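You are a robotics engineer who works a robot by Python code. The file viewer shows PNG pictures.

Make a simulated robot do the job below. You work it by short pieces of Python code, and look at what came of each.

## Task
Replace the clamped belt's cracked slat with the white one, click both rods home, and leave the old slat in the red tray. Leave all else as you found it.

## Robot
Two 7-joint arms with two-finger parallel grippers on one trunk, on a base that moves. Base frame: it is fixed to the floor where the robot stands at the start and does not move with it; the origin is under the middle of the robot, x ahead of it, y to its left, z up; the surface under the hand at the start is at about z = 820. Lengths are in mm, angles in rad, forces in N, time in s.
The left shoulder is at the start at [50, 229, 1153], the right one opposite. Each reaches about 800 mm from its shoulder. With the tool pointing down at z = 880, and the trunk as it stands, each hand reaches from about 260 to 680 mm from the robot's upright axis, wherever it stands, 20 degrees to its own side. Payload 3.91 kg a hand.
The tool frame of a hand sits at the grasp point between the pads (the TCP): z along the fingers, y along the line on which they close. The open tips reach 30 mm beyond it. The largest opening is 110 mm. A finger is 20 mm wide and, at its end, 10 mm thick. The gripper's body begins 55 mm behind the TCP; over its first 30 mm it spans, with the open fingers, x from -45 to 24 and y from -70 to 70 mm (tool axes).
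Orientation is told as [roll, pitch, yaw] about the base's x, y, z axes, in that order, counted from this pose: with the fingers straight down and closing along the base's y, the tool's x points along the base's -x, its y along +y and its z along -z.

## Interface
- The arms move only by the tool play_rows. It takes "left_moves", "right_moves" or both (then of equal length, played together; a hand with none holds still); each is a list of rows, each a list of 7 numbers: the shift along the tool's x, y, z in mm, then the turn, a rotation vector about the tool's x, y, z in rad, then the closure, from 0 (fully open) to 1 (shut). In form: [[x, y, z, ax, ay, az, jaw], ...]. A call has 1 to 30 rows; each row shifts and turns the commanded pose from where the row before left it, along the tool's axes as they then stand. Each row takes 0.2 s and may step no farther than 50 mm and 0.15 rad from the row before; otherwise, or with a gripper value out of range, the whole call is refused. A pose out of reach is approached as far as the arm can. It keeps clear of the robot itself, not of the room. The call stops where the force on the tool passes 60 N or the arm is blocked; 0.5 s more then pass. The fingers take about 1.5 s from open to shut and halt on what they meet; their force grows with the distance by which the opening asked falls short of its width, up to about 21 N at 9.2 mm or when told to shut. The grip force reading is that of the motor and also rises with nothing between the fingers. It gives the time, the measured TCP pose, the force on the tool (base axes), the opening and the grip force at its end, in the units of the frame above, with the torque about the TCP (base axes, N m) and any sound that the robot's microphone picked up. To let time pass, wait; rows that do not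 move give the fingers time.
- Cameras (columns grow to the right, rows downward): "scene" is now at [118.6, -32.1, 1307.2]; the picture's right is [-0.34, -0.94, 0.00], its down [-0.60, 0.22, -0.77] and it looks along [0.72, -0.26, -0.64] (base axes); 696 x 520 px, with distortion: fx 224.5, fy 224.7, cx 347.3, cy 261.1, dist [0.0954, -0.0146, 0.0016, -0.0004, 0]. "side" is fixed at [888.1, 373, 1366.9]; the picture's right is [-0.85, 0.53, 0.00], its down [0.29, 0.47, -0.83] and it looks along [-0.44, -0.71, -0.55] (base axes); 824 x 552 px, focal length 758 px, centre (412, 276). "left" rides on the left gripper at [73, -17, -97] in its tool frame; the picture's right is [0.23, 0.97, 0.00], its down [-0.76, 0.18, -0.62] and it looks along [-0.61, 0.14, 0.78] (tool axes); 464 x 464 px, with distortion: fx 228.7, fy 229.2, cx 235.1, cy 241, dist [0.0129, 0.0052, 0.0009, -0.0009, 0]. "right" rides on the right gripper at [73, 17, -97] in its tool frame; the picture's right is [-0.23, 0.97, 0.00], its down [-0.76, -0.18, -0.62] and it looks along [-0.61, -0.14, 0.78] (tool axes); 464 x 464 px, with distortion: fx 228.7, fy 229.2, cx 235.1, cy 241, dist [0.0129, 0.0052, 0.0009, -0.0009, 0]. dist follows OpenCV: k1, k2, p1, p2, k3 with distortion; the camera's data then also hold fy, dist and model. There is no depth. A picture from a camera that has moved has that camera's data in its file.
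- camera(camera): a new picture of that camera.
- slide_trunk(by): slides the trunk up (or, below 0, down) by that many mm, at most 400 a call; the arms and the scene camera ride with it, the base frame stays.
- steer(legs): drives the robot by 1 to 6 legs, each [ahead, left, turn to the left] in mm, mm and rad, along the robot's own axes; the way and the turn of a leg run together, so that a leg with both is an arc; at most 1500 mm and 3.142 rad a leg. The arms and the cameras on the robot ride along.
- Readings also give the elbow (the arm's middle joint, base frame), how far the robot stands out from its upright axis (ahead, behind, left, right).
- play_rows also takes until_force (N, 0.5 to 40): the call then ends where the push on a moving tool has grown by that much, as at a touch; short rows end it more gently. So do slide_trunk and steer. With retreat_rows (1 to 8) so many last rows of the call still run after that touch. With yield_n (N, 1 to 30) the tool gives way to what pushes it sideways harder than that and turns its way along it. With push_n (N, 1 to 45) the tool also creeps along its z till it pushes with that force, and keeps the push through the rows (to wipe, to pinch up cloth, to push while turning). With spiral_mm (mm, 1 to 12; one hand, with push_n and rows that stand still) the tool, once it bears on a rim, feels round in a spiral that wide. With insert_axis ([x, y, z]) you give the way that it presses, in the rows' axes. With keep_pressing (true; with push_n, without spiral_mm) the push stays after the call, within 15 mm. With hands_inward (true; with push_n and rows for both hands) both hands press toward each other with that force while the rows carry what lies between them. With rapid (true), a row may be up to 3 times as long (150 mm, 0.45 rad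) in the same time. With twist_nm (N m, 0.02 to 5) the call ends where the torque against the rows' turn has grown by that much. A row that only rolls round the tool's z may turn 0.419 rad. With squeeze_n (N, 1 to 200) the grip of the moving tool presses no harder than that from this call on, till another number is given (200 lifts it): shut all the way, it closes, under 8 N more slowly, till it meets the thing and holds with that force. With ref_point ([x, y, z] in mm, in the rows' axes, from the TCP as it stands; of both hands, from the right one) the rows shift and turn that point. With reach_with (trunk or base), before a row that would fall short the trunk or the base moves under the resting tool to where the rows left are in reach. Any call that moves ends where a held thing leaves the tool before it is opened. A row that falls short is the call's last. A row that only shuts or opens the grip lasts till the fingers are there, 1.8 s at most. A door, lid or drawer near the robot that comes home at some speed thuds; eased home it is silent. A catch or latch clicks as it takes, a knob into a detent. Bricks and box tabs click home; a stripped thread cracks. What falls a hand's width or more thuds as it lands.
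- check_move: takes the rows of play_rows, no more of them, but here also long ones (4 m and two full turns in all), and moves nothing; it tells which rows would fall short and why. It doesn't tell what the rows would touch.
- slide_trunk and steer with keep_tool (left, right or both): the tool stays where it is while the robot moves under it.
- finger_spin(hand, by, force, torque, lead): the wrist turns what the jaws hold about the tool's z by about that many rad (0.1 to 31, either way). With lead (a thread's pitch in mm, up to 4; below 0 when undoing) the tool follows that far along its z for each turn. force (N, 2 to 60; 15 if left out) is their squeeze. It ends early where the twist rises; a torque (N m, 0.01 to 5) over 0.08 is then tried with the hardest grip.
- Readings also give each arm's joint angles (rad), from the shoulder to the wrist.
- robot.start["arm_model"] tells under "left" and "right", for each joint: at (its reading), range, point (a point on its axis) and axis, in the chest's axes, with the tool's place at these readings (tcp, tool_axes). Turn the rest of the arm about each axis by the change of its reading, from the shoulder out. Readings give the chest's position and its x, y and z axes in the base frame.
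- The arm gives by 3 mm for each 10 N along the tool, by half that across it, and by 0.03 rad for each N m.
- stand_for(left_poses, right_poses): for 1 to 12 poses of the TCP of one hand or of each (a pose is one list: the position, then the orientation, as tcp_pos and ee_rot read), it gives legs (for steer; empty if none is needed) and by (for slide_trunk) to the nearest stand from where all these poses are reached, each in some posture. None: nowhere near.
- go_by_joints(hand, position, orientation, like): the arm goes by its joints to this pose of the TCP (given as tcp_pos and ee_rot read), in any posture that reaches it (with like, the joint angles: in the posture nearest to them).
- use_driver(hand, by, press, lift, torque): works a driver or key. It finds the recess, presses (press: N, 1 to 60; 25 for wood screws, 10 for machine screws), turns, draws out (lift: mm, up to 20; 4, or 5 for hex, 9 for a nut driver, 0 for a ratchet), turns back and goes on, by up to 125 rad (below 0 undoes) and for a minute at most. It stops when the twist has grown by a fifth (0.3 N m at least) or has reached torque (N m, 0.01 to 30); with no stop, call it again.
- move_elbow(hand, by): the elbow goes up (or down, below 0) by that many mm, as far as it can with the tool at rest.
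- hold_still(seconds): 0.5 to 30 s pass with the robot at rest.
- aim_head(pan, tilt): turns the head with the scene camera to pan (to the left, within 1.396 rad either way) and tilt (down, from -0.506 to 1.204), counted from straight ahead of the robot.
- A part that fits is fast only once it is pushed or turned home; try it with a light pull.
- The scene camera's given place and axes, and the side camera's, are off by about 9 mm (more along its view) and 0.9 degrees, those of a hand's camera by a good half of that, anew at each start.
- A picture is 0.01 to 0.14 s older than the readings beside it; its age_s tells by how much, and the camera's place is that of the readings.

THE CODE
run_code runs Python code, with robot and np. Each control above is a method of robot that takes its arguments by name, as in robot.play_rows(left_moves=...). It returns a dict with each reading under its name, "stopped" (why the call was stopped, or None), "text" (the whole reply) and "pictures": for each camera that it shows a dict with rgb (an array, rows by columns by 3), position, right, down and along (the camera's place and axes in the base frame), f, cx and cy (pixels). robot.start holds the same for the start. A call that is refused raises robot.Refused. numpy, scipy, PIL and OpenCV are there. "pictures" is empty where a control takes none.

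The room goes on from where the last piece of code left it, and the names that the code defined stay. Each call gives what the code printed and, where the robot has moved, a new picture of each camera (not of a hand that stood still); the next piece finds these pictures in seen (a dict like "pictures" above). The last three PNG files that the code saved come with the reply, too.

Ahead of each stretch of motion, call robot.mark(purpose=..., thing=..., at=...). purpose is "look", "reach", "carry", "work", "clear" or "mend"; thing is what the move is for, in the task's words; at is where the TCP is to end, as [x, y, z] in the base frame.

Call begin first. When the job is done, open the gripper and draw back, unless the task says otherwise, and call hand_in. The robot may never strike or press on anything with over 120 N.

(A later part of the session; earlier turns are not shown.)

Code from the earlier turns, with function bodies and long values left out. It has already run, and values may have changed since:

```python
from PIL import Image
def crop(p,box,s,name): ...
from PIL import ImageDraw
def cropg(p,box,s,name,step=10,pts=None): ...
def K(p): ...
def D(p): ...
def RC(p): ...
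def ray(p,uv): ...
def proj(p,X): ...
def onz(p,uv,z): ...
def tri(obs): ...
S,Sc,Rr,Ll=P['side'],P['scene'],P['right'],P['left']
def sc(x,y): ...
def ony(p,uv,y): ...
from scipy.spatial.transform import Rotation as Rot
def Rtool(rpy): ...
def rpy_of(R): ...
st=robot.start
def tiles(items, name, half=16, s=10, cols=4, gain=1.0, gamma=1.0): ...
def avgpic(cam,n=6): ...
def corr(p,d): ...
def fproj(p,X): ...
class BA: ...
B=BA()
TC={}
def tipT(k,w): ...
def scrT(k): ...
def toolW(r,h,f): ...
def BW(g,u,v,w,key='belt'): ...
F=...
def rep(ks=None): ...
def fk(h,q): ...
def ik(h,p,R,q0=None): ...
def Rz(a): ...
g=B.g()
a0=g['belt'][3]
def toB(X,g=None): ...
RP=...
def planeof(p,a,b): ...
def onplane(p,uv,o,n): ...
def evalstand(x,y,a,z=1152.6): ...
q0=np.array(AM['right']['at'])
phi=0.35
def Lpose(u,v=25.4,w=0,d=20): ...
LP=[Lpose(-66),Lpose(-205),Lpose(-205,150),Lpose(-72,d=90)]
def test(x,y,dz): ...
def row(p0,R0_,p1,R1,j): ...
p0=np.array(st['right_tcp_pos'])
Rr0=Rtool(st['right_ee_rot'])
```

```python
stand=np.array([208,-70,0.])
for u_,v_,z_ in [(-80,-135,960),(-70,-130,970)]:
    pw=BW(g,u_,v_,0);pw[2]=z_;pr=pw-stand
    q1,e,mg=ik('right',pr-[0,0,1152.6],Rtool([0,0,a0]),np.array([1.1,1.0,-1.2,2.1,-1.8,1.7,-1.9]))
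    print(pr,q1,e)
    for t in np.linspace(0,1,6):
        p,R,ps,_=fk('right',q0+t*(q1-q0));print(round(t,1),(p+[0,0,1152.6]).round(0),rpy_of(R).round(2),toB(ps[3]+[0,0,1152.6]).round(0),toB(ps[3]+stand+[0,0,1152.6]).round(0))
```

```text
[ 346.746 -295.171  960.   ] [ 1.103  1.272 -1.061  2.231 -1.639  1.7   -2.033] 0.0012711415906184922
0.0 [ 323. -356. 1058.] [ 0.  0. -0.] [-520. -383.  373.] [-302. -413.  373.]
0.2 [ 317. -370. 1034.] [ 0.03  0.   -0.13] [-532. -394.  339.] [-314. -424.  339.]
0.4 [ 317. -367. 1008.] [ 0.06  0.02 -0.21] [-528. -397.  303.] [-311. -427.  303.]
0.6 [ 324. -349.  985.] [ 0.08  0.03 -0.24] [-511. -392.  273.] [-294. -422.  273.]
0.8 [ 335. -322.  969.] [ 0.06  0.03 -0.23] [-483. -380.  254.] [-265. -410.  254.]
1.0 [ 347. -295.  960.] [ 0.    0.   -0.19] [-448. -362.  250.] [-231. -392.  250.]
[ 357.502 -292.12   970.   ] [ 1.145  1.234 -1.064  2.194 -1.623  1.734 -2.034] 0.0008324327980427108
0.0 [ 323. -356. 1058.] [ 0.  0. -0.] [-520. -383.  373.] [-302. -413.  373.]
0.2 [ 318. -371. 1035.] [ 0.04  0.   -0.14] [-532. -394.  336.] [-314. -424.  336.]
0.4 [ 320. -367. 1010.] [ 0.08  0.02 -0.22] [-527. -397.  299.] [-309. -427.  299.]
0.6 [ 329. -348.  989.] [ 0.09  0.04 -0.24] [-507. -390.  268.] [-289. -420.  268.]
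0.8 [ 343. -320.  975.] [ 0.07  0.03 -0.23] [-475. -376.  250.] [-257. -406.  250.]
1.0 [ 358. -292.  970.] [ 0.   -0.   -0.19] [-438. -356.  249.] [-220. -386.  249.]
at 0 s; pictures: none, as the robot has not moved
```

```python
LAST=dict(st)
def upd(r,pr=True):
    LAST.update({k:v for k,v in r.items() if k!='pictures'})
    if pr: print(r['text'])
    return r
robot.mark(purpose='reach',thing='right rod',at=[float(x) for x in pr])
r=upd(robot.go_by_joints(hand='right',position=[float(x) for x in pr],orientation=[0,0,float(a0)],like=[float(x) for x in q1]))
print(toB(r['right_elbow']))
```

```text
clock: 2.8
left_tcp_pos: [476.6, 60.0, 1029.1]
left_ee_rot: [-0.001, 0.0, 0.0]
left_ft_force: [-0.3, 0.1, -0.6]
left_wrist_torque: [0.03, 0.04, 0.0]
left_grip_width: 109.9
left_grip_force: 0.0
left_joint angles: [1.468, 0.344, -1.216, 1.55, -1.679, 1.888, -1.97]
left_elbow: [346.4, 316.3, 1128.0]
right_tcp_pos: [358.3, -292.7, 970.9]
right_ee_rot: [-0.005, -0.002, -0.19]
right_ft_force: [0.3, -0.3, -0.4]
right_wrist_torque: [-0.01, 0.02, 0.03]
right_grip_width: 109.8
right_grip_force: 0.1
right_joint angles: [1.134, 1.229, -1.045, 2.194, -1.625, 1.747, -2.028]
right_elbow: [162.6, -513.4, 1110.6]
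trunk travel left (down, up): [-373.0, 130.0]
robot x, y, heading: [-0.8, 1.0, -0.002]
stands out: [522.0, 295.0, 384.0, 583.0]
chest position: [-1.0, 0.5, 1151.6]
chest axes: [[1.0, 0.0, -0.0001], [0.0, 1.0, 0.0], [0.0001, 0.0, 1.0]]
head pan, tilt: [-0.346, 0.696]
[-437.704 -353.629  247.717]
at 3 s; pictures: scene, right, side
```

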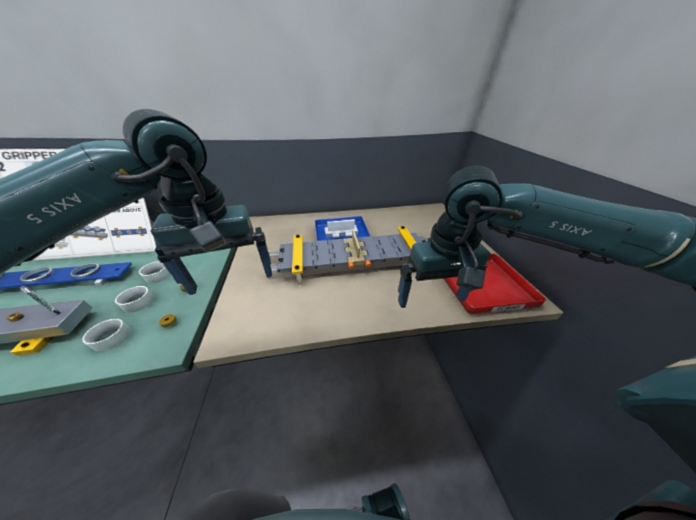

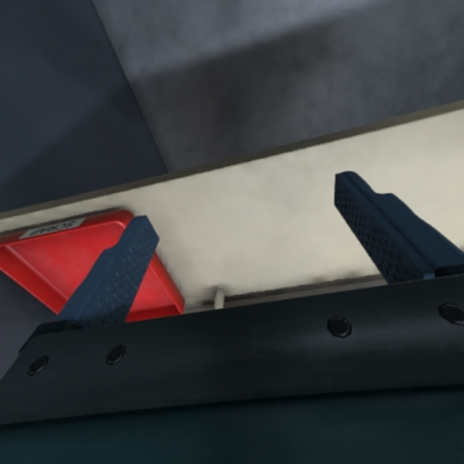

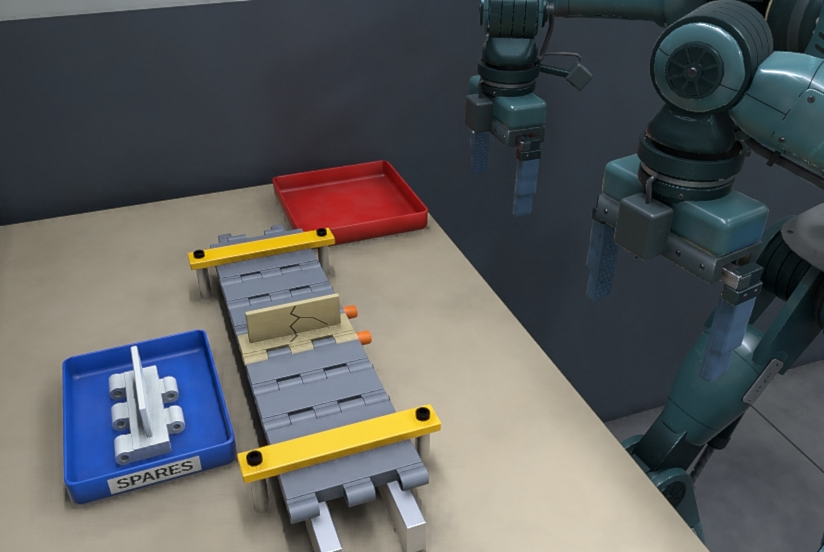

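```python
SIDE0=avgpic('side',8)
ST1=dict(LAST);SEEN1=dict(seen)
robot.mark(purpose='reach',thing='clamped belt',at=[566,-363,971])
r=upd(robot.steer(legs=[[209,-70,0]]))
print(toB(r['right_elbow']),toB(r['left_tcp_pos']),toB(r['right_tcp_pos']))
```

```text
clock: 4.8
left_tcp_pos: [687.4, -10.4, 1030.3]
left_ee_rot: [-0.001, 0.0, 0.0]
left_ft_force: [0.3, 1.1, -0.3]
left_wrist_torque: [0.0, 0.0, 0.0]
left_grip_width: 109.9
left_grip_force: 0.1
left_joint angles: [1.468, 0.344, -1.216, 1.55, -1.679, 1.887, -1.97]
left_elbow: [557.0, 247.1, 1128.7]
right_tcp_pos: [567.3, -362.4, 970.7]
right_ee_rot: [-0.005, 0.0, -0.19]
right_ft_force: [-0.4, 1.0, -0.3]
right_wrist_torque: [0.01, 0.0, 0.02]
right_grip_width: 109.8
right_grip_force: 0.0
right_joint angles: [1.131, 1.23, -1.044, 2.196, -1.627, 1.745, -2.028]
right_elbow: [371.2, -587.1, 1107.8]
trunk travel left (down, up): [-371.0, 132.0]
robot x, y, heading: [211.7, -69.2, -0.001]
stands out: [522.0, 295.0, 383.0, 583.0]
chest position: [209.8, -70.6, 1151.2]
chest axes: [[1.0, 0.0, -0.0004], [0.0, 1.0, 0.0001], [0.0004, -0.0001, 1.0]]
head pan, tilt: [-0.346, 0.696]
[-219.031 -387.214  244.917] [-15.698 238.262 167.417] [ -68.181 -129.941  107.817]
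at 5 s; pictures: scene, right, left, side
```

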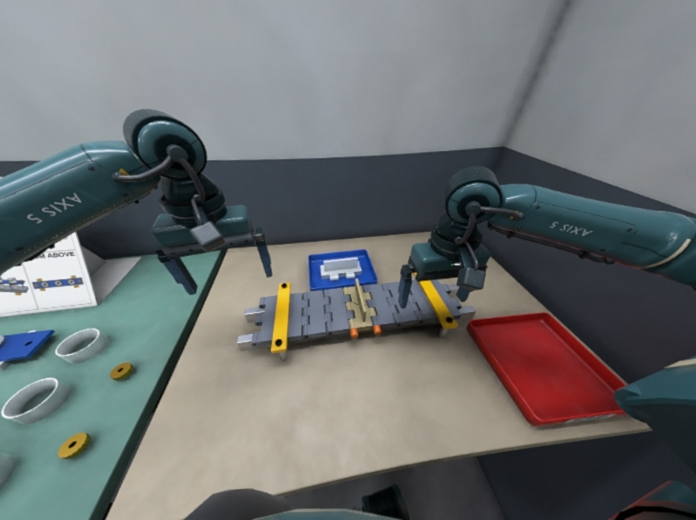

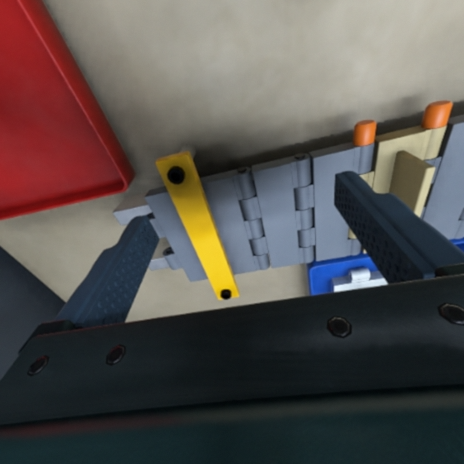

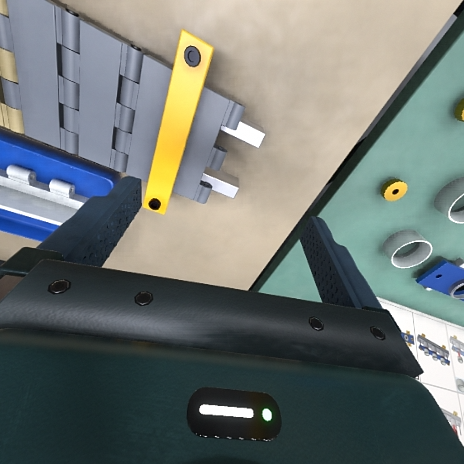

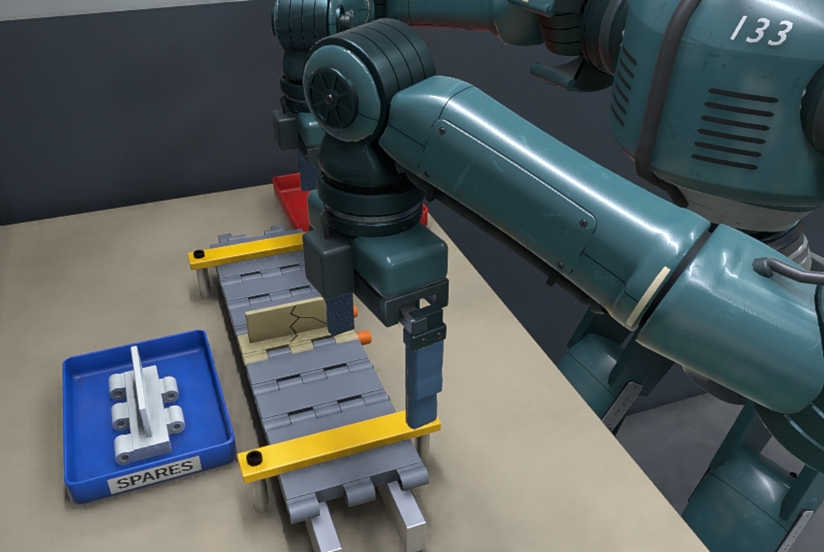

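```python
ST2=dict(LAST)
L2=avgpic('left',4);R2=avgpic('right',4);C2=avgpic('scene',4)
def camtool(h,pic,r):
    R=Rtool(r[h+'_ee_rot']);return R.T@(pic['position']-r[h+'_tcp_pos']),Rot.from_matrix((RC(pic)@R)@RC(TC[h]).T).as_rotvec()
print(camtool('left',L2,ST2),camtool('right',R2,ST2),camtool('right',SEEN1['right'],ST1))
print(L2['position'],seen['left']['position'])
B.view('left2','left',L2,(.6,.001));B.view('right2','right',R2,(.6,.001));B.view('scene2','scene',C2,(.6,.001))
g=B.g()
allp=[F[k](g) for k in F]
cropg(L2,(0,0,280,260),4,'a.png',20,fproj(B.cam('left2'),allp))
cropg(R2,(140,80,464,310),4,'b.png',20,fproj(B.cam('right2'),allp))
cropg(C2,(230,240,480,370),5,'c.png',20,fproj(B.cam('scene2'),allp))
```

```text
(array([ 73.9  , -18.196, -95.882]), array([-0.   ,  0.001, -0.001])) (array([ 72.51 ,  17.547, -96.689]), array([ 0.001, -0.002,  0.   ])) (array([ 72.926,  17.535, -96.135]), array([ 0.001, -0.   ,  0.   ]))
[ 613.5  -28.5 1126.2] [ 613.5  -28.5 1126.2]
at 5 s; pictures: a.png, b.png, c.png
```

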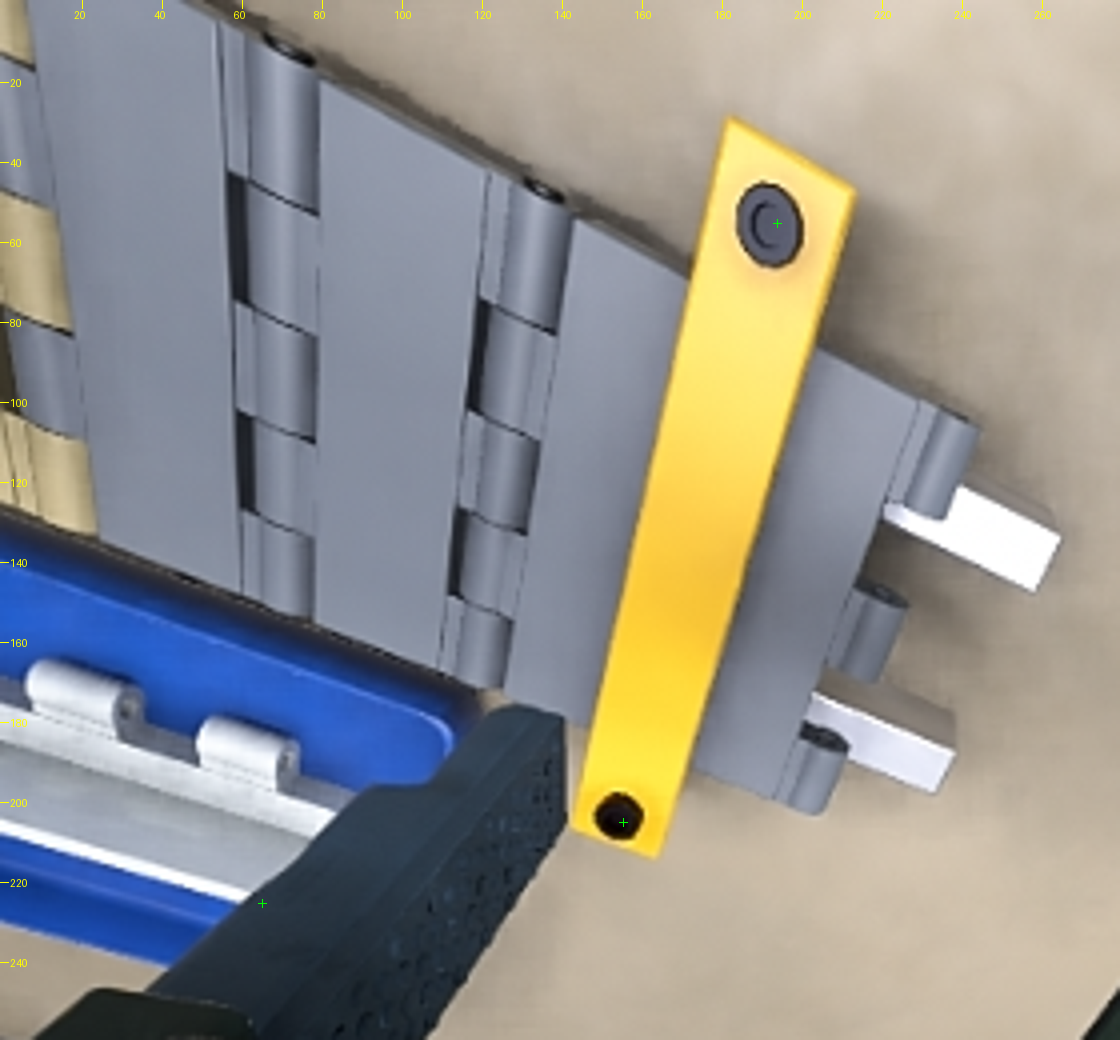

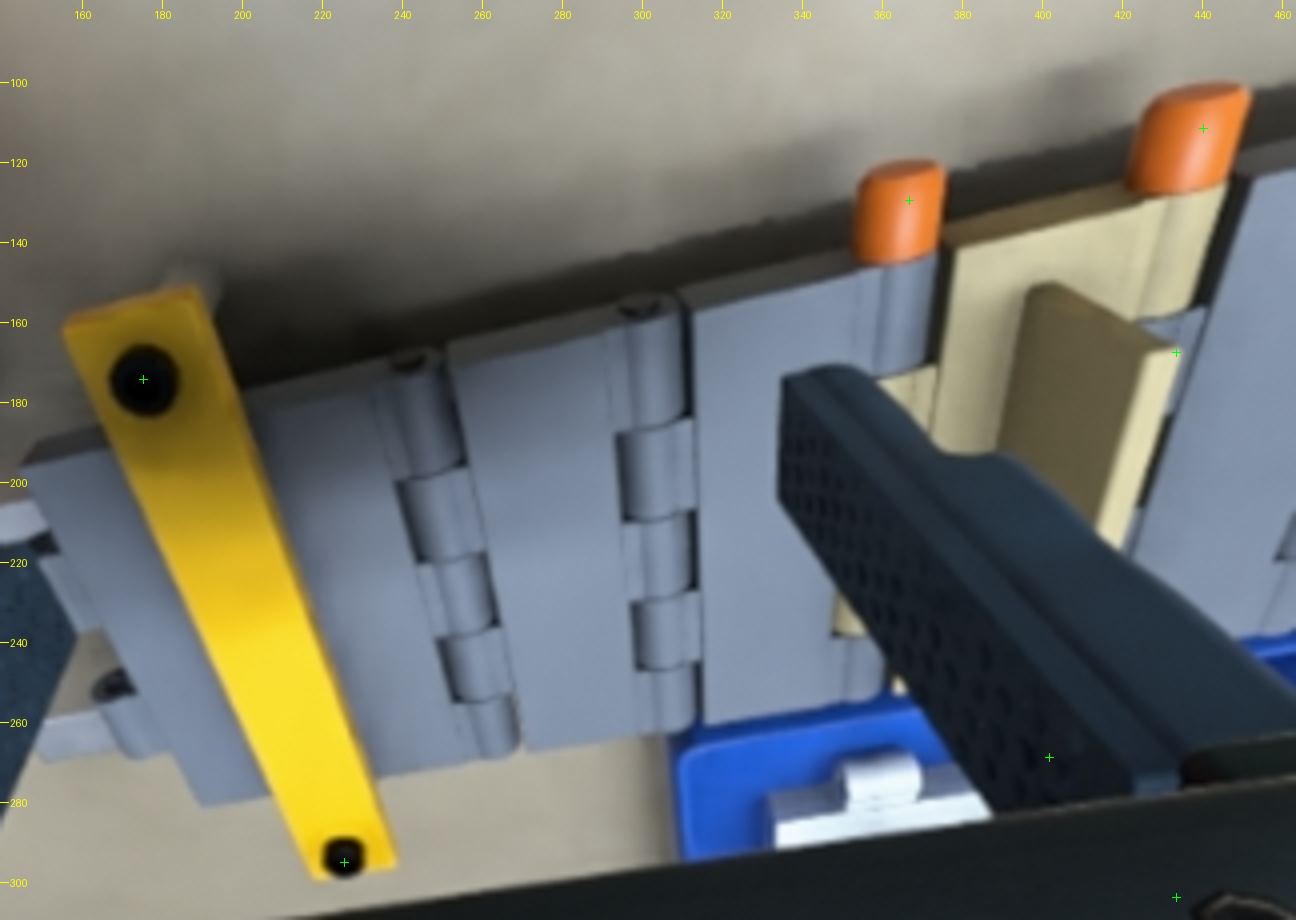

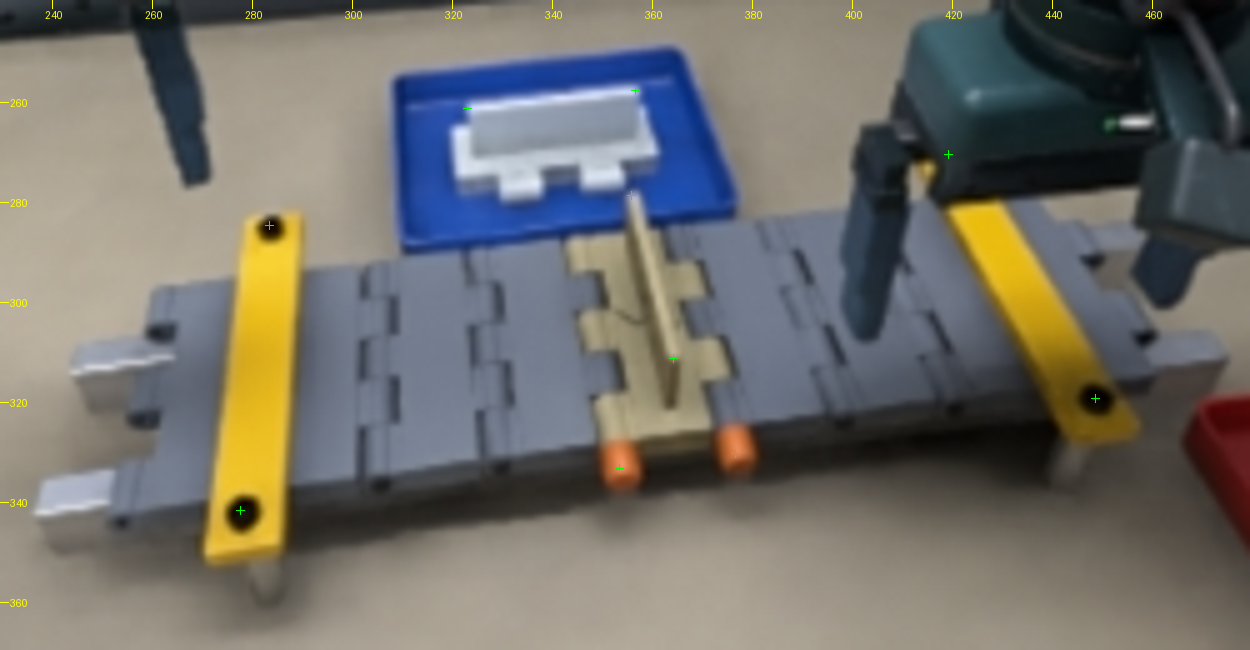

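```python
def hv(h,pic,r):
    # hand view: mean of the picture's own pose and that from the TCP reading
    q=dict(pic);R=Rtool(r[h+'_ee_rot']);q['position']=(pic['position']+np.array(r[h+'_tcp_pos'])+R@TC[h]['position'])/2;return q
B.views['left2']=('left',hv('left',L2,ST2));B.views['right2']=('right',hv('right',R2,ST2))
B.views['left0']=('left',hv('left',Ll,st));B.views['right0']=('right',hv('right',Rr,st))
B.add('pl',[15.4],2);B.add('clamp',[88,12,17],4)
def plate(k,su,sv,sw=1,key='belt'): return lambda g:BW(g,su*g['dim'][1],k*g['dim'][0]+sv*g['pl'][0],sw*g['dim'][2],key)
def clamp(side,su,sv): return lambda g:BW(g,su*g['clamp'][0],side*g['bolt'][1]+sv*g['clamp'][1],g['clamp'][2])
def obs(view,org,s,lst,sig=.6):
    for i,(f,(x,y)) in enumerate(lst): B.ob(view,F[f] if isinstance(f,str) else f,(org[0]+x/s-.5,org[1]+y/s-.5),sig,'%s(%d,%d)'%(f if isinstance(f,str) else i,x,y))
obs('left2',(0,0),4,[(plate(2,-1,-1),(321,81)),(plate(2,-1,1),(487,173)),(plate(3,-1,-1),(574,219)),(plate(4,-1,1),(921,400)),(plate(1,-1,1),(216,22)),(plate(4,1,1),(777,799)),
 ('boltLN',(768,223)),('boltLF',(618,817)),(clamp(1,-1,-1),(729,116)),(clamp(1,-1,1),(854,189)),(clamp(1,1,1),(657,858)),(clamp(1,1,-1),(571,829))])
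obs('right2',(140,80),4,[('boltRN',(143,384)),('boltRF',(343,861)),(clamp(-1,1,1),(398,867)),(clamp(-1,1,-1),(314,881)),(clamp(-1,-1,-1),(62,333)),
 (plate(-4,-1,-1),(20,466)),(plate(-4,1,-1),(202,806)),(plate(-2,-1,-1),(450,362)),(plate(-2,1,-1),(524,752)),(plate(-1,-1,-1),(694,313)),(plate(-1,1,-1),(703,725)),(plate(0,-1,-1),(957,247)),(plate(1,-1,-1),(1254,178)),
 ('finN',(1164,348)),('headR',(899,213)),('headL',(1188,138))])
obs('scene2',(230,240),5,[('boltLN',(242,511)),('boltLF',(271,226)),('boltRN',(1097,397)),('headL',(621,465)),('headR',(736,449)),('finN',(673,356)),('finF',(633,192)),('spL',(468,105)),('spR',(638,91))])
obs('side0',(170,200),3,[(clamp(1,1,-1),(203,762)),(clamp(1,-1,-1),(779,613)),(clamp(1,-1,1),(812,668)),(clamp(1,1,1),(220,827)),(clamp(-1,1,-1),(54,159)),(clamp(-1,-1,-1),(476,84)),(clamp(-1,-1,1),(494,114)),(clamp(-1,1,1),(62,193)),(plate(4,1,1),(349,899)),(plate(4,-1,1),(755,785))])
obs('side0',(200,260),5,[(plate(0,1,-1),(188,379)),(plate(0,-1,-1),(725,264)),(plate(0,1,1),(215,472)),(plate(0,-1,1),(768,348))])
g=B.solve();rep()
```

```text
cost 82.83903198979047 nobs 102
c_side [-3.398  0.862  0.844 -0.007  0.004  0.007 -0.001] +- [1.755 1.516 2.796 0.002 0.002 0.002 0.003]
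c_scene [-1.491 -0.06  20.912  0.005  0.004  0.007  0.001] +- [2.401 1.822 1.93  0.003 0.004 0.003 0.004]
c_left [ 5.21   0.533 -4.716 -0.006  0.     0.007 -0.002] +- [0.345 0.547 0.683 0.003 0.002 0.001 0.003]
c_right [-1.575 -1.691 10.122  0.     0.002 -0.002  0.002] +- [0.349 0.503 0.624 0.002 0.002 0.001 0.003]
tip [ 9.352 29.896] +- [0.119 0.489]
scr [ 23.029 -62.675  24.778  44.971] +- [0.647 0.663 0.312 0.547]
belt [ 658.95  -248.41   861.573   -0.186] +- [0.63  0.487 0.882 0.001]
dim [50.75  59.787  6.1  ] +- [0.116 0.215 0.485]
bolt [ 77.116 177.538  21.768] +- [0.293 0.358 0.578]
fin [49.692 44.146  2.5  ] +- [0.35  0.574 1.   ]
head [8.106 8.   ] +- [0.317 3.   ]
spare [ 823.975 -254.548  831.658   -1.745] +- [1.087 1.353 1.54  0.01 ]
pl [16.227] +- [0.155]
clamp [89.432 13.368 16.59 ] +- [0.279 0.184 0.533]
at 5 s; pictures: none, as the robot has not moved
```

```python
from scipy.interpolate import PchipInterpolator, splprep, splev
a0=g['belt'][3]
CMD={h:[np.array(LAST[h+'_tcp_pos'],float),Rtool(LAST[h+'_ee_rot']),0.0] for h in ('left','right')}
for h,pic in (('left',L2),('right',R2)): CMD[h][0]=hv(h,pic,ST2)['position']-CMD[h][1]@TC[h]['position']
def jaw(w): return float(np.clip(1-w/110,0,1))
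def curve(pts,rad=40):
    # polyline with rounded corners
    pts=[np.array(p,float) for p in pts];out=[pts[0]]
    for i in range(1,len(pts)-1):
        a,b,c=pts[i-1:i+2];r_=rad[i-1] if hasattr(rad,'__len__') else rad
        la,lc=np.linalg.norm(a-b),np.linalg.norm(c-b)
        A=b+(a-b)/la*min(r_,la*(.5 if i>1 else .95));C=b+(c-b)/lc*min(r_,lc*(.5 if i<len(pts)-2 else .95))
        out+=[(1-t)**2*A+2*t*(1-t)*b+t*t*C for t in np.linspace(0,1,15)]
    out=np.array(out+[pts[-1]]);s=np.r_[0,np.cumsum(np.linalg.norm(np.diff(out,axis=0),axis=1))]
    return (lambda f:np.array([np.interp(f*s[-1],s,out[:,k]) for k in range(3)])),s[-1]
def ease(t,a=.25):
    v=1/(1-a)
    return v*t*t/(2*a) if t<a else (v*(t-a/2) if t<1-a else 1-v*(1-t)**2/(2*a))
def plan(h,pts,R1=None,j=None,step=35,rad=40,turn=(0,1),start=None,n=None,jat=0,lin=False):
    p0,R_,j0=start or CMD[h];R1=R_ if R1 is None else R1;j=j0 if j is None else j
    c,Ln=curve([p0]+list(pts),rad);rv=Rot.from_matrix(R_.T@R1).as_rotvec()
    n=n or int(max(np.ceil(Ln/step/.75),np.ceil(np.linalg.norm(rv)/(turn[1]-turn[0])/.14/.75),1))
    out=[]
    for i in range(1,n+1):
        f=i/n if lin else ease(i/n);ft=np.clip((f-turn[0])/(turn[1]-turn[0]),0,1)
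        out.append([c(f),R_@Rot.from_rotvec(rv*ft).as_matrix(),j if f>=jat else j0])
    return out
def torows(h,poses):
    p,R,_=CMD[h];rows=[]
    for q,Q,j in poses: rows.append([float(x) for x in row(p,R,q,Q,j)]);p,R=q,Q
    return rows
def status(h,r=None):
    r=r or LAST;Rb=Rz(B.g()['belt'][3])
    print(h,'B',toB(r[h+'_tcp_pos']).round(1),'cmd',toB(CMD[h][0]).round(1),'rot',r[h+'_ee_rot'],'F_B',(np.array(r[h+'_ft_force'])@Rb).round(1),'T',(np.array(r[h+'_wrist_torque'])@Rb).round(2),'w',r[h+'_grip_width'],'gf',r[h+'_grip_force'],'\n   q',r[h+'_joint angles'],'elbowB',toB(r[h+'_elbow']).round(0),'chest',r['chest position'])
KNOWN=set(st.keys())
def play(moves,**kw):
    r=upd(robot.play_rows(**{h+'_moves':torows(h,ps) for h,ps in moves.items()},**kw),False)
    for h,ps in moves.items():
        CMD[h]=list(ps[-1])
        if r['stopped']: CMD[h]=[np.array(r[h+'_tcp_pos'],float),ps[-1][1] if np.allclose(ps[0][1],ps[-1][1],atol=1e-6) else Rtool(r[h+'_ee_rot']),ps[-1][2]]
        status(h,r)
    print('stopped:',r['stopped'],{k:v for k,v in r.items() if k not in KNOWN})
    return r
def chk(moves): print(robot.check_move(**{h+'_moves':torows(h,ps) for h,ps in moves.items()})['text'])
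def mark(p,t,at): robot.mark(purpose=p,thing=t,at=[round(float(x),1) for x in at])
RL=Rtool([-phi,0,a0])
ps=plan('left',[Lpose(-73,d=105)[:3],Lpose(-73,d=62)[:3]],RL,jaw(38),step=45,turn=(0,.85))
print(len(ps));chk({'left':ps+[[np.array(Lpose(-72,d=18)[:3]),RL,.6],[np.array(Lpose(-210,d=18)[:3]),RL,.6],[np.array(Lpose(-210,170,d=18)[:3]),RL,.6]]})
mark('reach','left rod',ps[-1][0]);r=play({'left':ps})
```

```text
8
every row is in reach
left B [-73.1  48.4  57.6] cmd [-73.   46.7  58.2] rot [-0.35, 0.004, -0.183] F_B [ 0.1 -0.8  0.1] T [-0.03  0.    0.  ] w 38.0 gf 0.0 
   q [1.271, 0.098, -1.414, 1.606, -1.765, 1.37, -1.864] elbowB [-174.  393.  201.] chest [210.5, -70.3, 1153.0]
stopped: None {"left joints allow a turn about the tool's z of": [1.047, -5.236]}
at 7 s; pictures: scene, left, side
```

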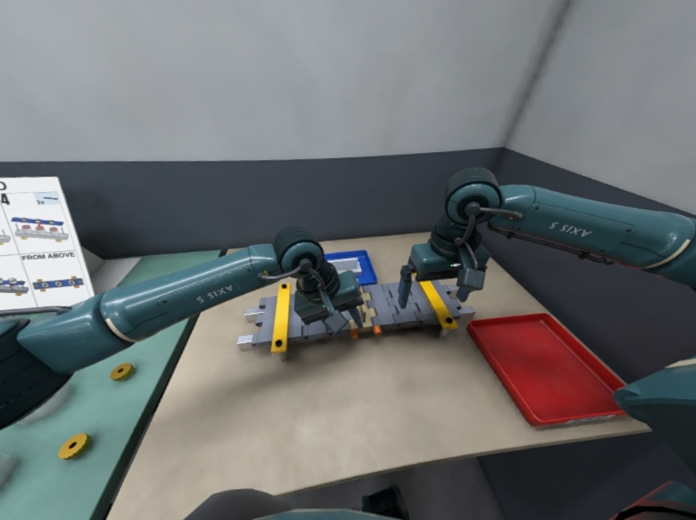

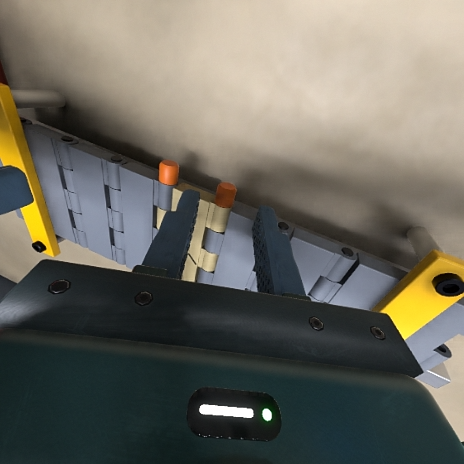

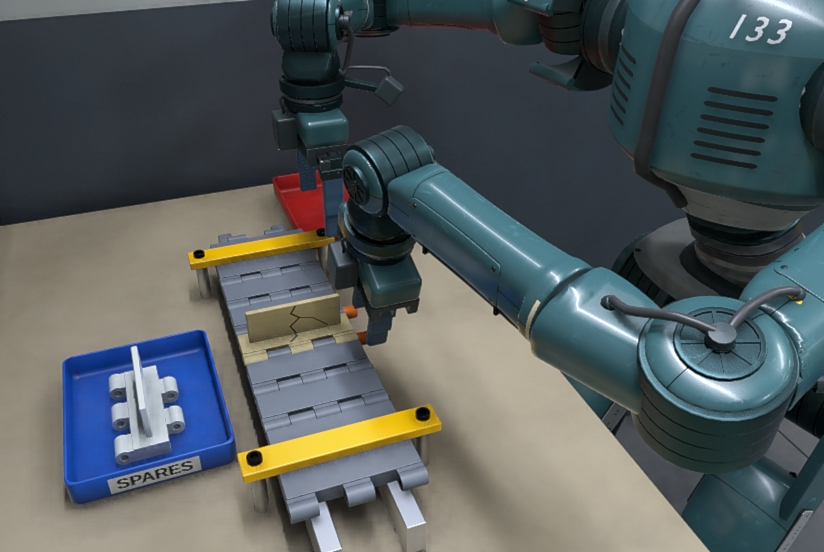

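```python
def snap(h,name,n=3):
    pic=avgpic(h,n);B.view(name,h,hv(h,pic,LAST),(.5,.001));PICS[name]=(pic,dict(LAST),list(CMD[h]));return pic
PICS={}
def circ(c,ax1,ax2,r,n=24): return [c+r*(np.cos(t)*ax1+np.sin(t)*ax2) for t in np.linspace(0,2*np.pi,n+1)]
def slatlines(g,key='belt',k=0,fin=True,W=None):
    p,hw,th=g['dim'];pl=g['pl'][0];W=W or (lambda u,v,w:BW(g,u,v+k*p,w,key))
    L=[[W(-hw,-pl,th),W(-hw,pl,th),W(hw,pl,th),W(hw,-pl,th),W(-hw,-pl,th)],[W(-hw,-pl,th),W(-hw,-pl,-th),W(-hw,pl,-th),W(-hw,pl,th)]]
    L.append([W(-hw,p/2+3.5*np.cos(t),3.5*np.sin(t)) for t in np.linspace(0,6.2832,17)])
    if fin:
        a,b,c=g['fin'];L.append([W(-a,-c,th),W(-a,-c,b),W(a,-c,b),W(a,-c,th),W(a,c,th),W(a,c,b),W(-a,c,b),W(-a,c,th),W(-a,-c,th)])
    return L
def headlines(g,sv,du=0):
    p,hw,th=g['dim'];l,r_=g['head']
    return [[BW(g,u+du,sv*p/2+r_*np.cos(t),r_*np.sin(t)) for t in np.linspace(0,6.2832,25)] for u in (-hw,-hw-2*l)]
def overlay(pic,cam,lines,box,s,name,gamma=1.,step=10):
    a=(255*(pic['rgb']/255.)**gamma).astype(np.uint8);cropg(a,box,s,name,step)
    im=Image.open(name);d=ImageDraw.Draw(im)
    for L in lines:
        L=np.array(L);L=np.concatenate([np.linspace(L[i],L[i+1],6) for i in range(len(L)-1)])
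        uv=(fproj(cam,L)-box[:2]+.5)*s;d.line([tuple(x) for x in uv],fill=(0,255,0))
    im.save(name)
def beltlines(g): return sum([slatlines(g,k=k,fin=k==0) for k in range(-4,5)],[])+headlines(g,1)+headlines(g,-1)
L3=snap('left','left3')
overlay(L3,B.cam('left3'),beltlines(g),(40,120,370,310),4,'a.png',.8)
overlay(L3,B.cam('left3'),[],(140,145,310,295),7,'b.png',.7)
overlay(L3,B.cam('left3'),[],(0,70,464,340),3,'c.png',.7,20)
```

```text
at 7 s; pictures: a.png, b.png, c.png
```

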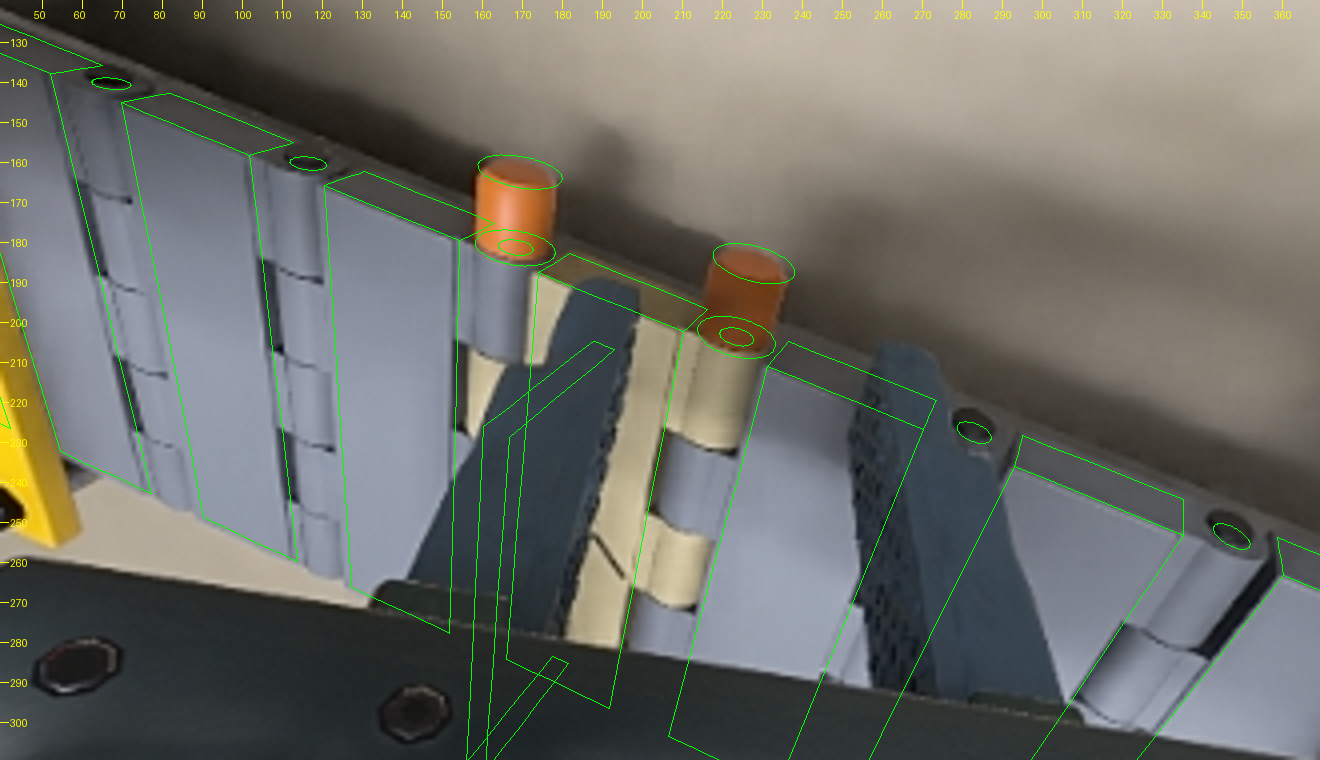

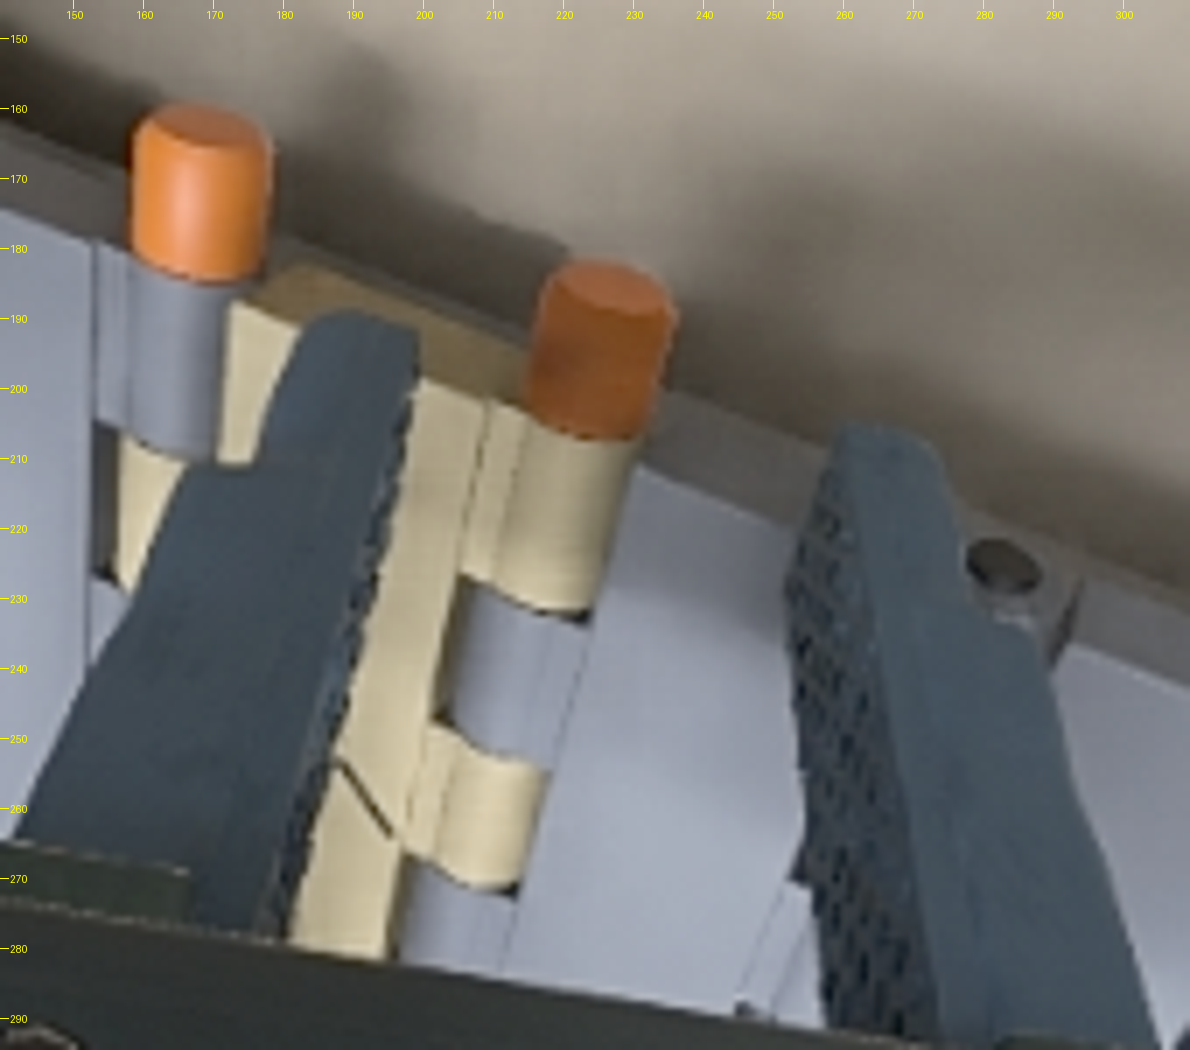

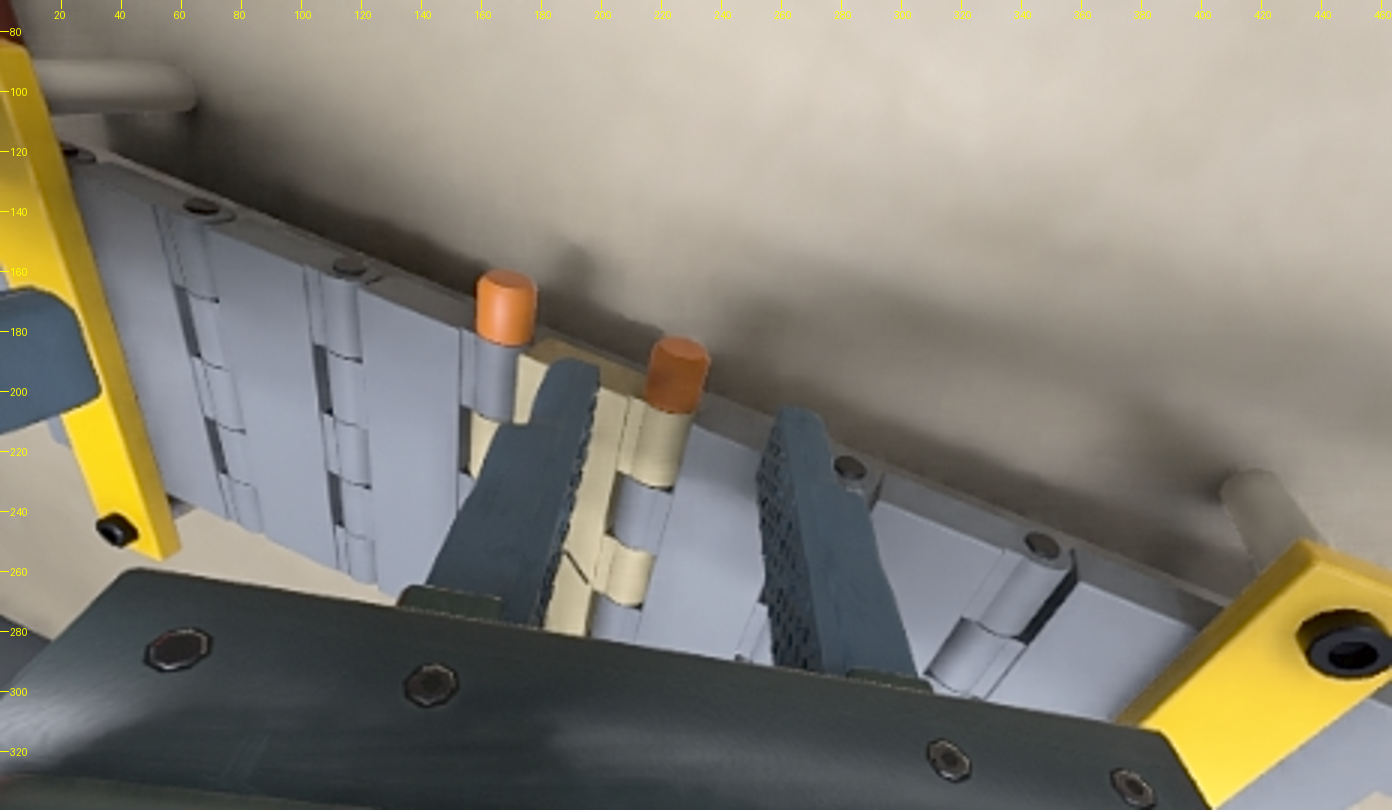

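```python
def hole(k): return lambda g:BW(g,-g['dim'][1],(k+.5)*g['dim'][0],0)
def hend(sv): return lambda g:BW(g,-g['dim'][1]-2*g['head'][0],sv*g['dim'][0]/2,-.4)
obs('left3',(140,145),7,[(hend(-1),(203,124)),(hend(1),(612,286)),(hole(1),(1004,566)),(plate(0,-1,-1),(232,303)),(plate(0,-1,-1,-1),(300,259)),(plate(0,-1,1),(489,399)),(plate(1,-1,-1),(636,464)),(plate(2,-1,-1),(1070,642)),(plate(-1,-1,1),(96,241))],.5)
obs('left3',(0,70),3,[(hole(-3),(201,207)),(hole(-2),(349,267)),(hole(2),(1042,545)),('boltRF',(111,531)),('boltLN',(1352,654)),(plate(-1,-1,-1),(362,288)),(plate(3,-1,-1),(1079,582)),(clamp(-1,1,1),(161,561))],.6)
obs('Tleft',(140,145),7,[(tipT('t-+',38),(419,329)),(tipT('t++',38),(839,425)),(tipT('t+-',38),(783,592))],.6)
g=B.solve();rep(['belt','dim','head','fin','c_left','v_left3','pl','spare']);a0=g['belt'][3]
def toolfromview(n):
    h=B.views[n][0];c=B.cam(n);t=B.cam('T'+h);R=RC(c).T@RC(t);return c['position']-R@t['position'],R
p,R=toolfromview('left3');print(toB(p),rpy_of(R),toB(CMD['left'][0]),toB(LAST['left_tcp_pos']),toB(L3['position']-R@TC['left']['position']),a0)
```

```text
cost 137.08663230220077 nobs 122
  res side0 headL [-1.652  0.69 ]
c_left [ 5.158  0.582 -4.969 -0.006 -0.     0.007 -0.   ] +- [0.299 0.477 0.652 0.002 0.002 0.001 0.003]
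belt [ 658.609 -248.554  860.946   -0.186] +- [0.526 0.422 0.745 0.001]
dim [50.757 59.754  7.057] +- [0.108 0.19  0.254]
fin [49.587 44.896  2.5  ] +- [0.337 0.489 1.   ]
head [7.635 8.   ] +- [0.144 3.   ]
spare [ 823.535 -254.666  831.263   -1.745] +- [0.975 1.315 1.443 0.01 ]
pl [16.215] +- [0.11]
v_left3 [ 0.371  0.251  0.224  0.    -0.001  0.   ] +- [0.351 0.363 0.392 0.001 0.001 0.001]
[-72.283  48.157  58.27 ] [-0.348  0.002 -0.183] [-72.706  46.841  58.868] [-72.855  48.622  58.254] [-72.338  46.662  58.421] -0.18596573036971975
at 7 s; pictures: none, as the robot has not moved
```

```python
CMD['left'][0]=CMD['left'][0]+Rz(a0)@np.array([.3,.9,-.4])
tgt=np.array(Lpose(-72.3,d=18)[:3])
ps=plan('left',[tgt],None,None,step=20);ps.append([tgt,ps[-1][1],1.0])
mark('reach','left rod',tgt);r=play({'left':ps})
L4=snap('left','left4')
overlay(L4,B.cam('left4'),beltlines(g),(110,160,350,310),5,'a.png',.7)
```

```text
left B [-73.2  31.2  17.4] cmd [-72.3  31.6  16.9] rot [-0.348, 0.004, -0.185] F_B [ 0.3  2.1 -0.2] T [-0.03  0.    0.  ] w 13.8 gf 21.0 
   q [1.211, 0.049, -1.473, 1.532, -1.826, 1.302, -1.883] elbowB [-181.  375.  185.] chest [210.6, -70.3, 1153.0]
stopped: None {"left joints allow a turn about the tool's z of": [1.047, -5.236]}
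at 8 s; pictures: scene, left, side, a.png
```

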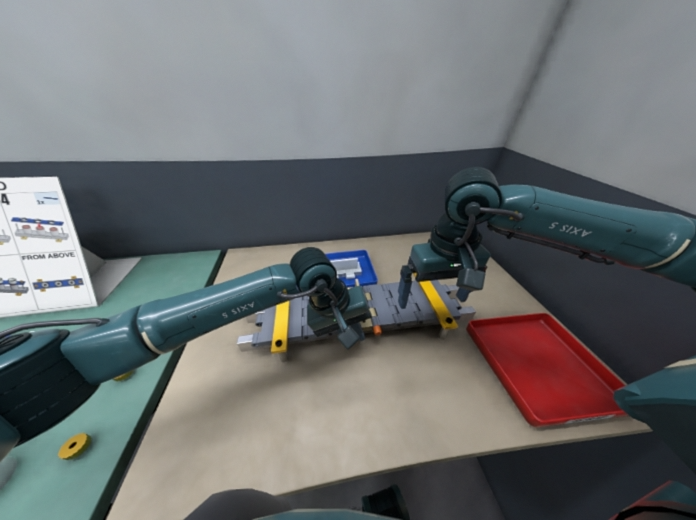

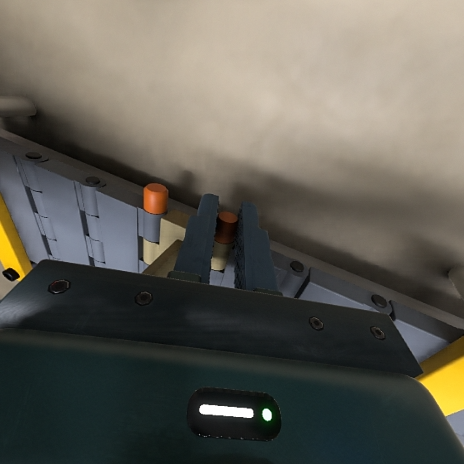

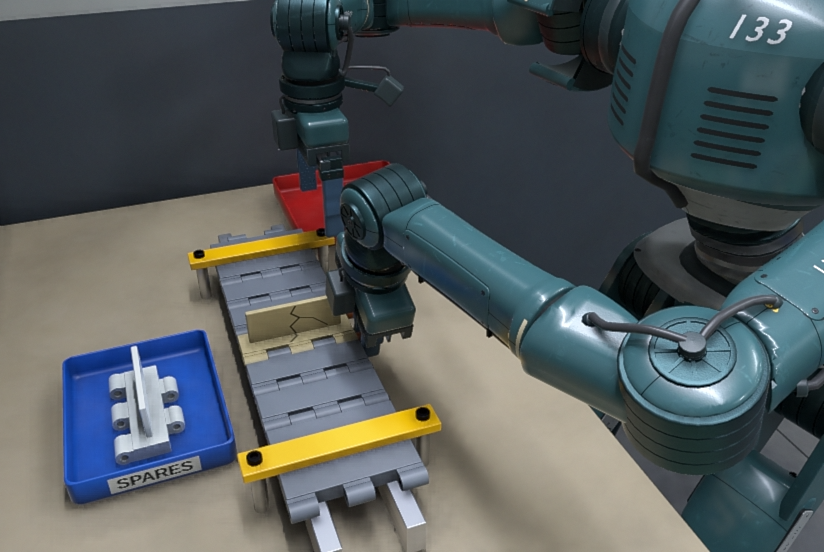

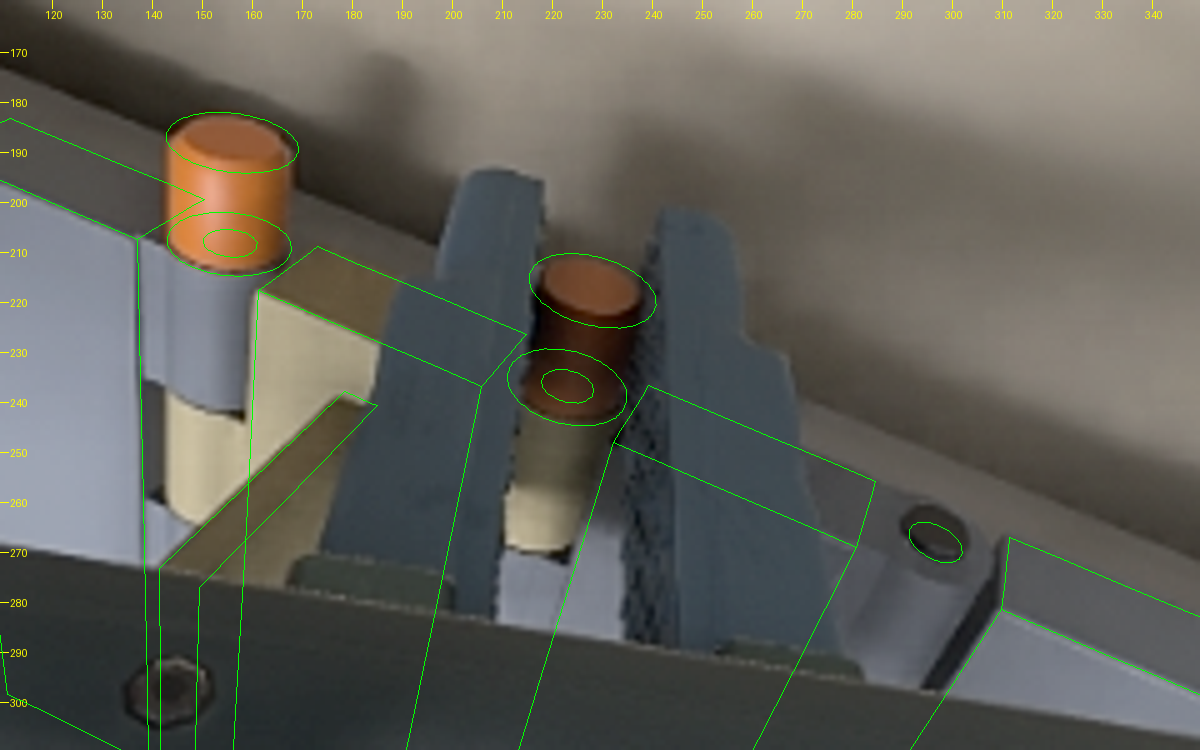

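```python
U=Rz(a0)[:,0];V=Rz(a0)[:,1];Z=np.array([0,0,1.])
LGRIP=[CMD['left'][0]+.3*V,CMD['left'][1].copy()]
mark('work','left rod',LGRIP[0]-100*U)
r=play({'left':plan('left',[LGRIP[0]-16*U],n=4,lin=True)})
f=np.array(r['left_ft_force'])@Rz(a0)
if not r['stopped'] and r['left_grip_width']>12.5 and np.linalg.norm(f)<8:
    r=play({'left':plan('left',[LGRIP[0]-100*U],step=18)})
L5=snap('left','left5')
overlay(L5,B.cam('left5'),[],(110,160,350,310),5,'a.png',.7)
overlay(avgpic('side',3),B.cam('side0'),[],(300,260,520,380),5,'b.png',.8)
R5=avgpic('right',3);overlay(R5,B.cam('right2'),[],(300,0,464,220),4,'c.png',.8)
```

```text
left B [-88.   31.7  16.4] cmd [-88.3  31.9  16.9] rot [-0.347, 0.003, -0.187] F_B [ 0.3 -1.7 -0.7] T [-0.   -0.04 -0.06] w 13.8 gf 20.7 
   q [1.206, 0.07, -1.484, 1.6, -1.841, 1.302, -1.834] elbowB [-181.  383.  185.] chest [210.5, -70.5, 1153.0]
stopped: None {"left joints allow a turn about the tool's z of": [1.222, -5.236], 'heard': 'pop'}
left B [-172.3   33.2   17.7] cmd [-172.3   31.9   16.9] rot [-0.346, 0.003, -0.182] F_B [-0.6  0.7  1.1] T [-0.01 -0.01 -0.05] w 13.8 gf 21.0 
   q [1.166, 0.119, -1.536, 1.911, -1.957, 1.34, -1.562] elbowB [-189.  396.  168.] chest [210.6, -69.8, 1151.0]
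stopped: None {"left joints allow a turn about the tool's z of": [1.571, -4.189]}
at 11 s; pictures: scene, left, side, a.png, b.png, c.png
```

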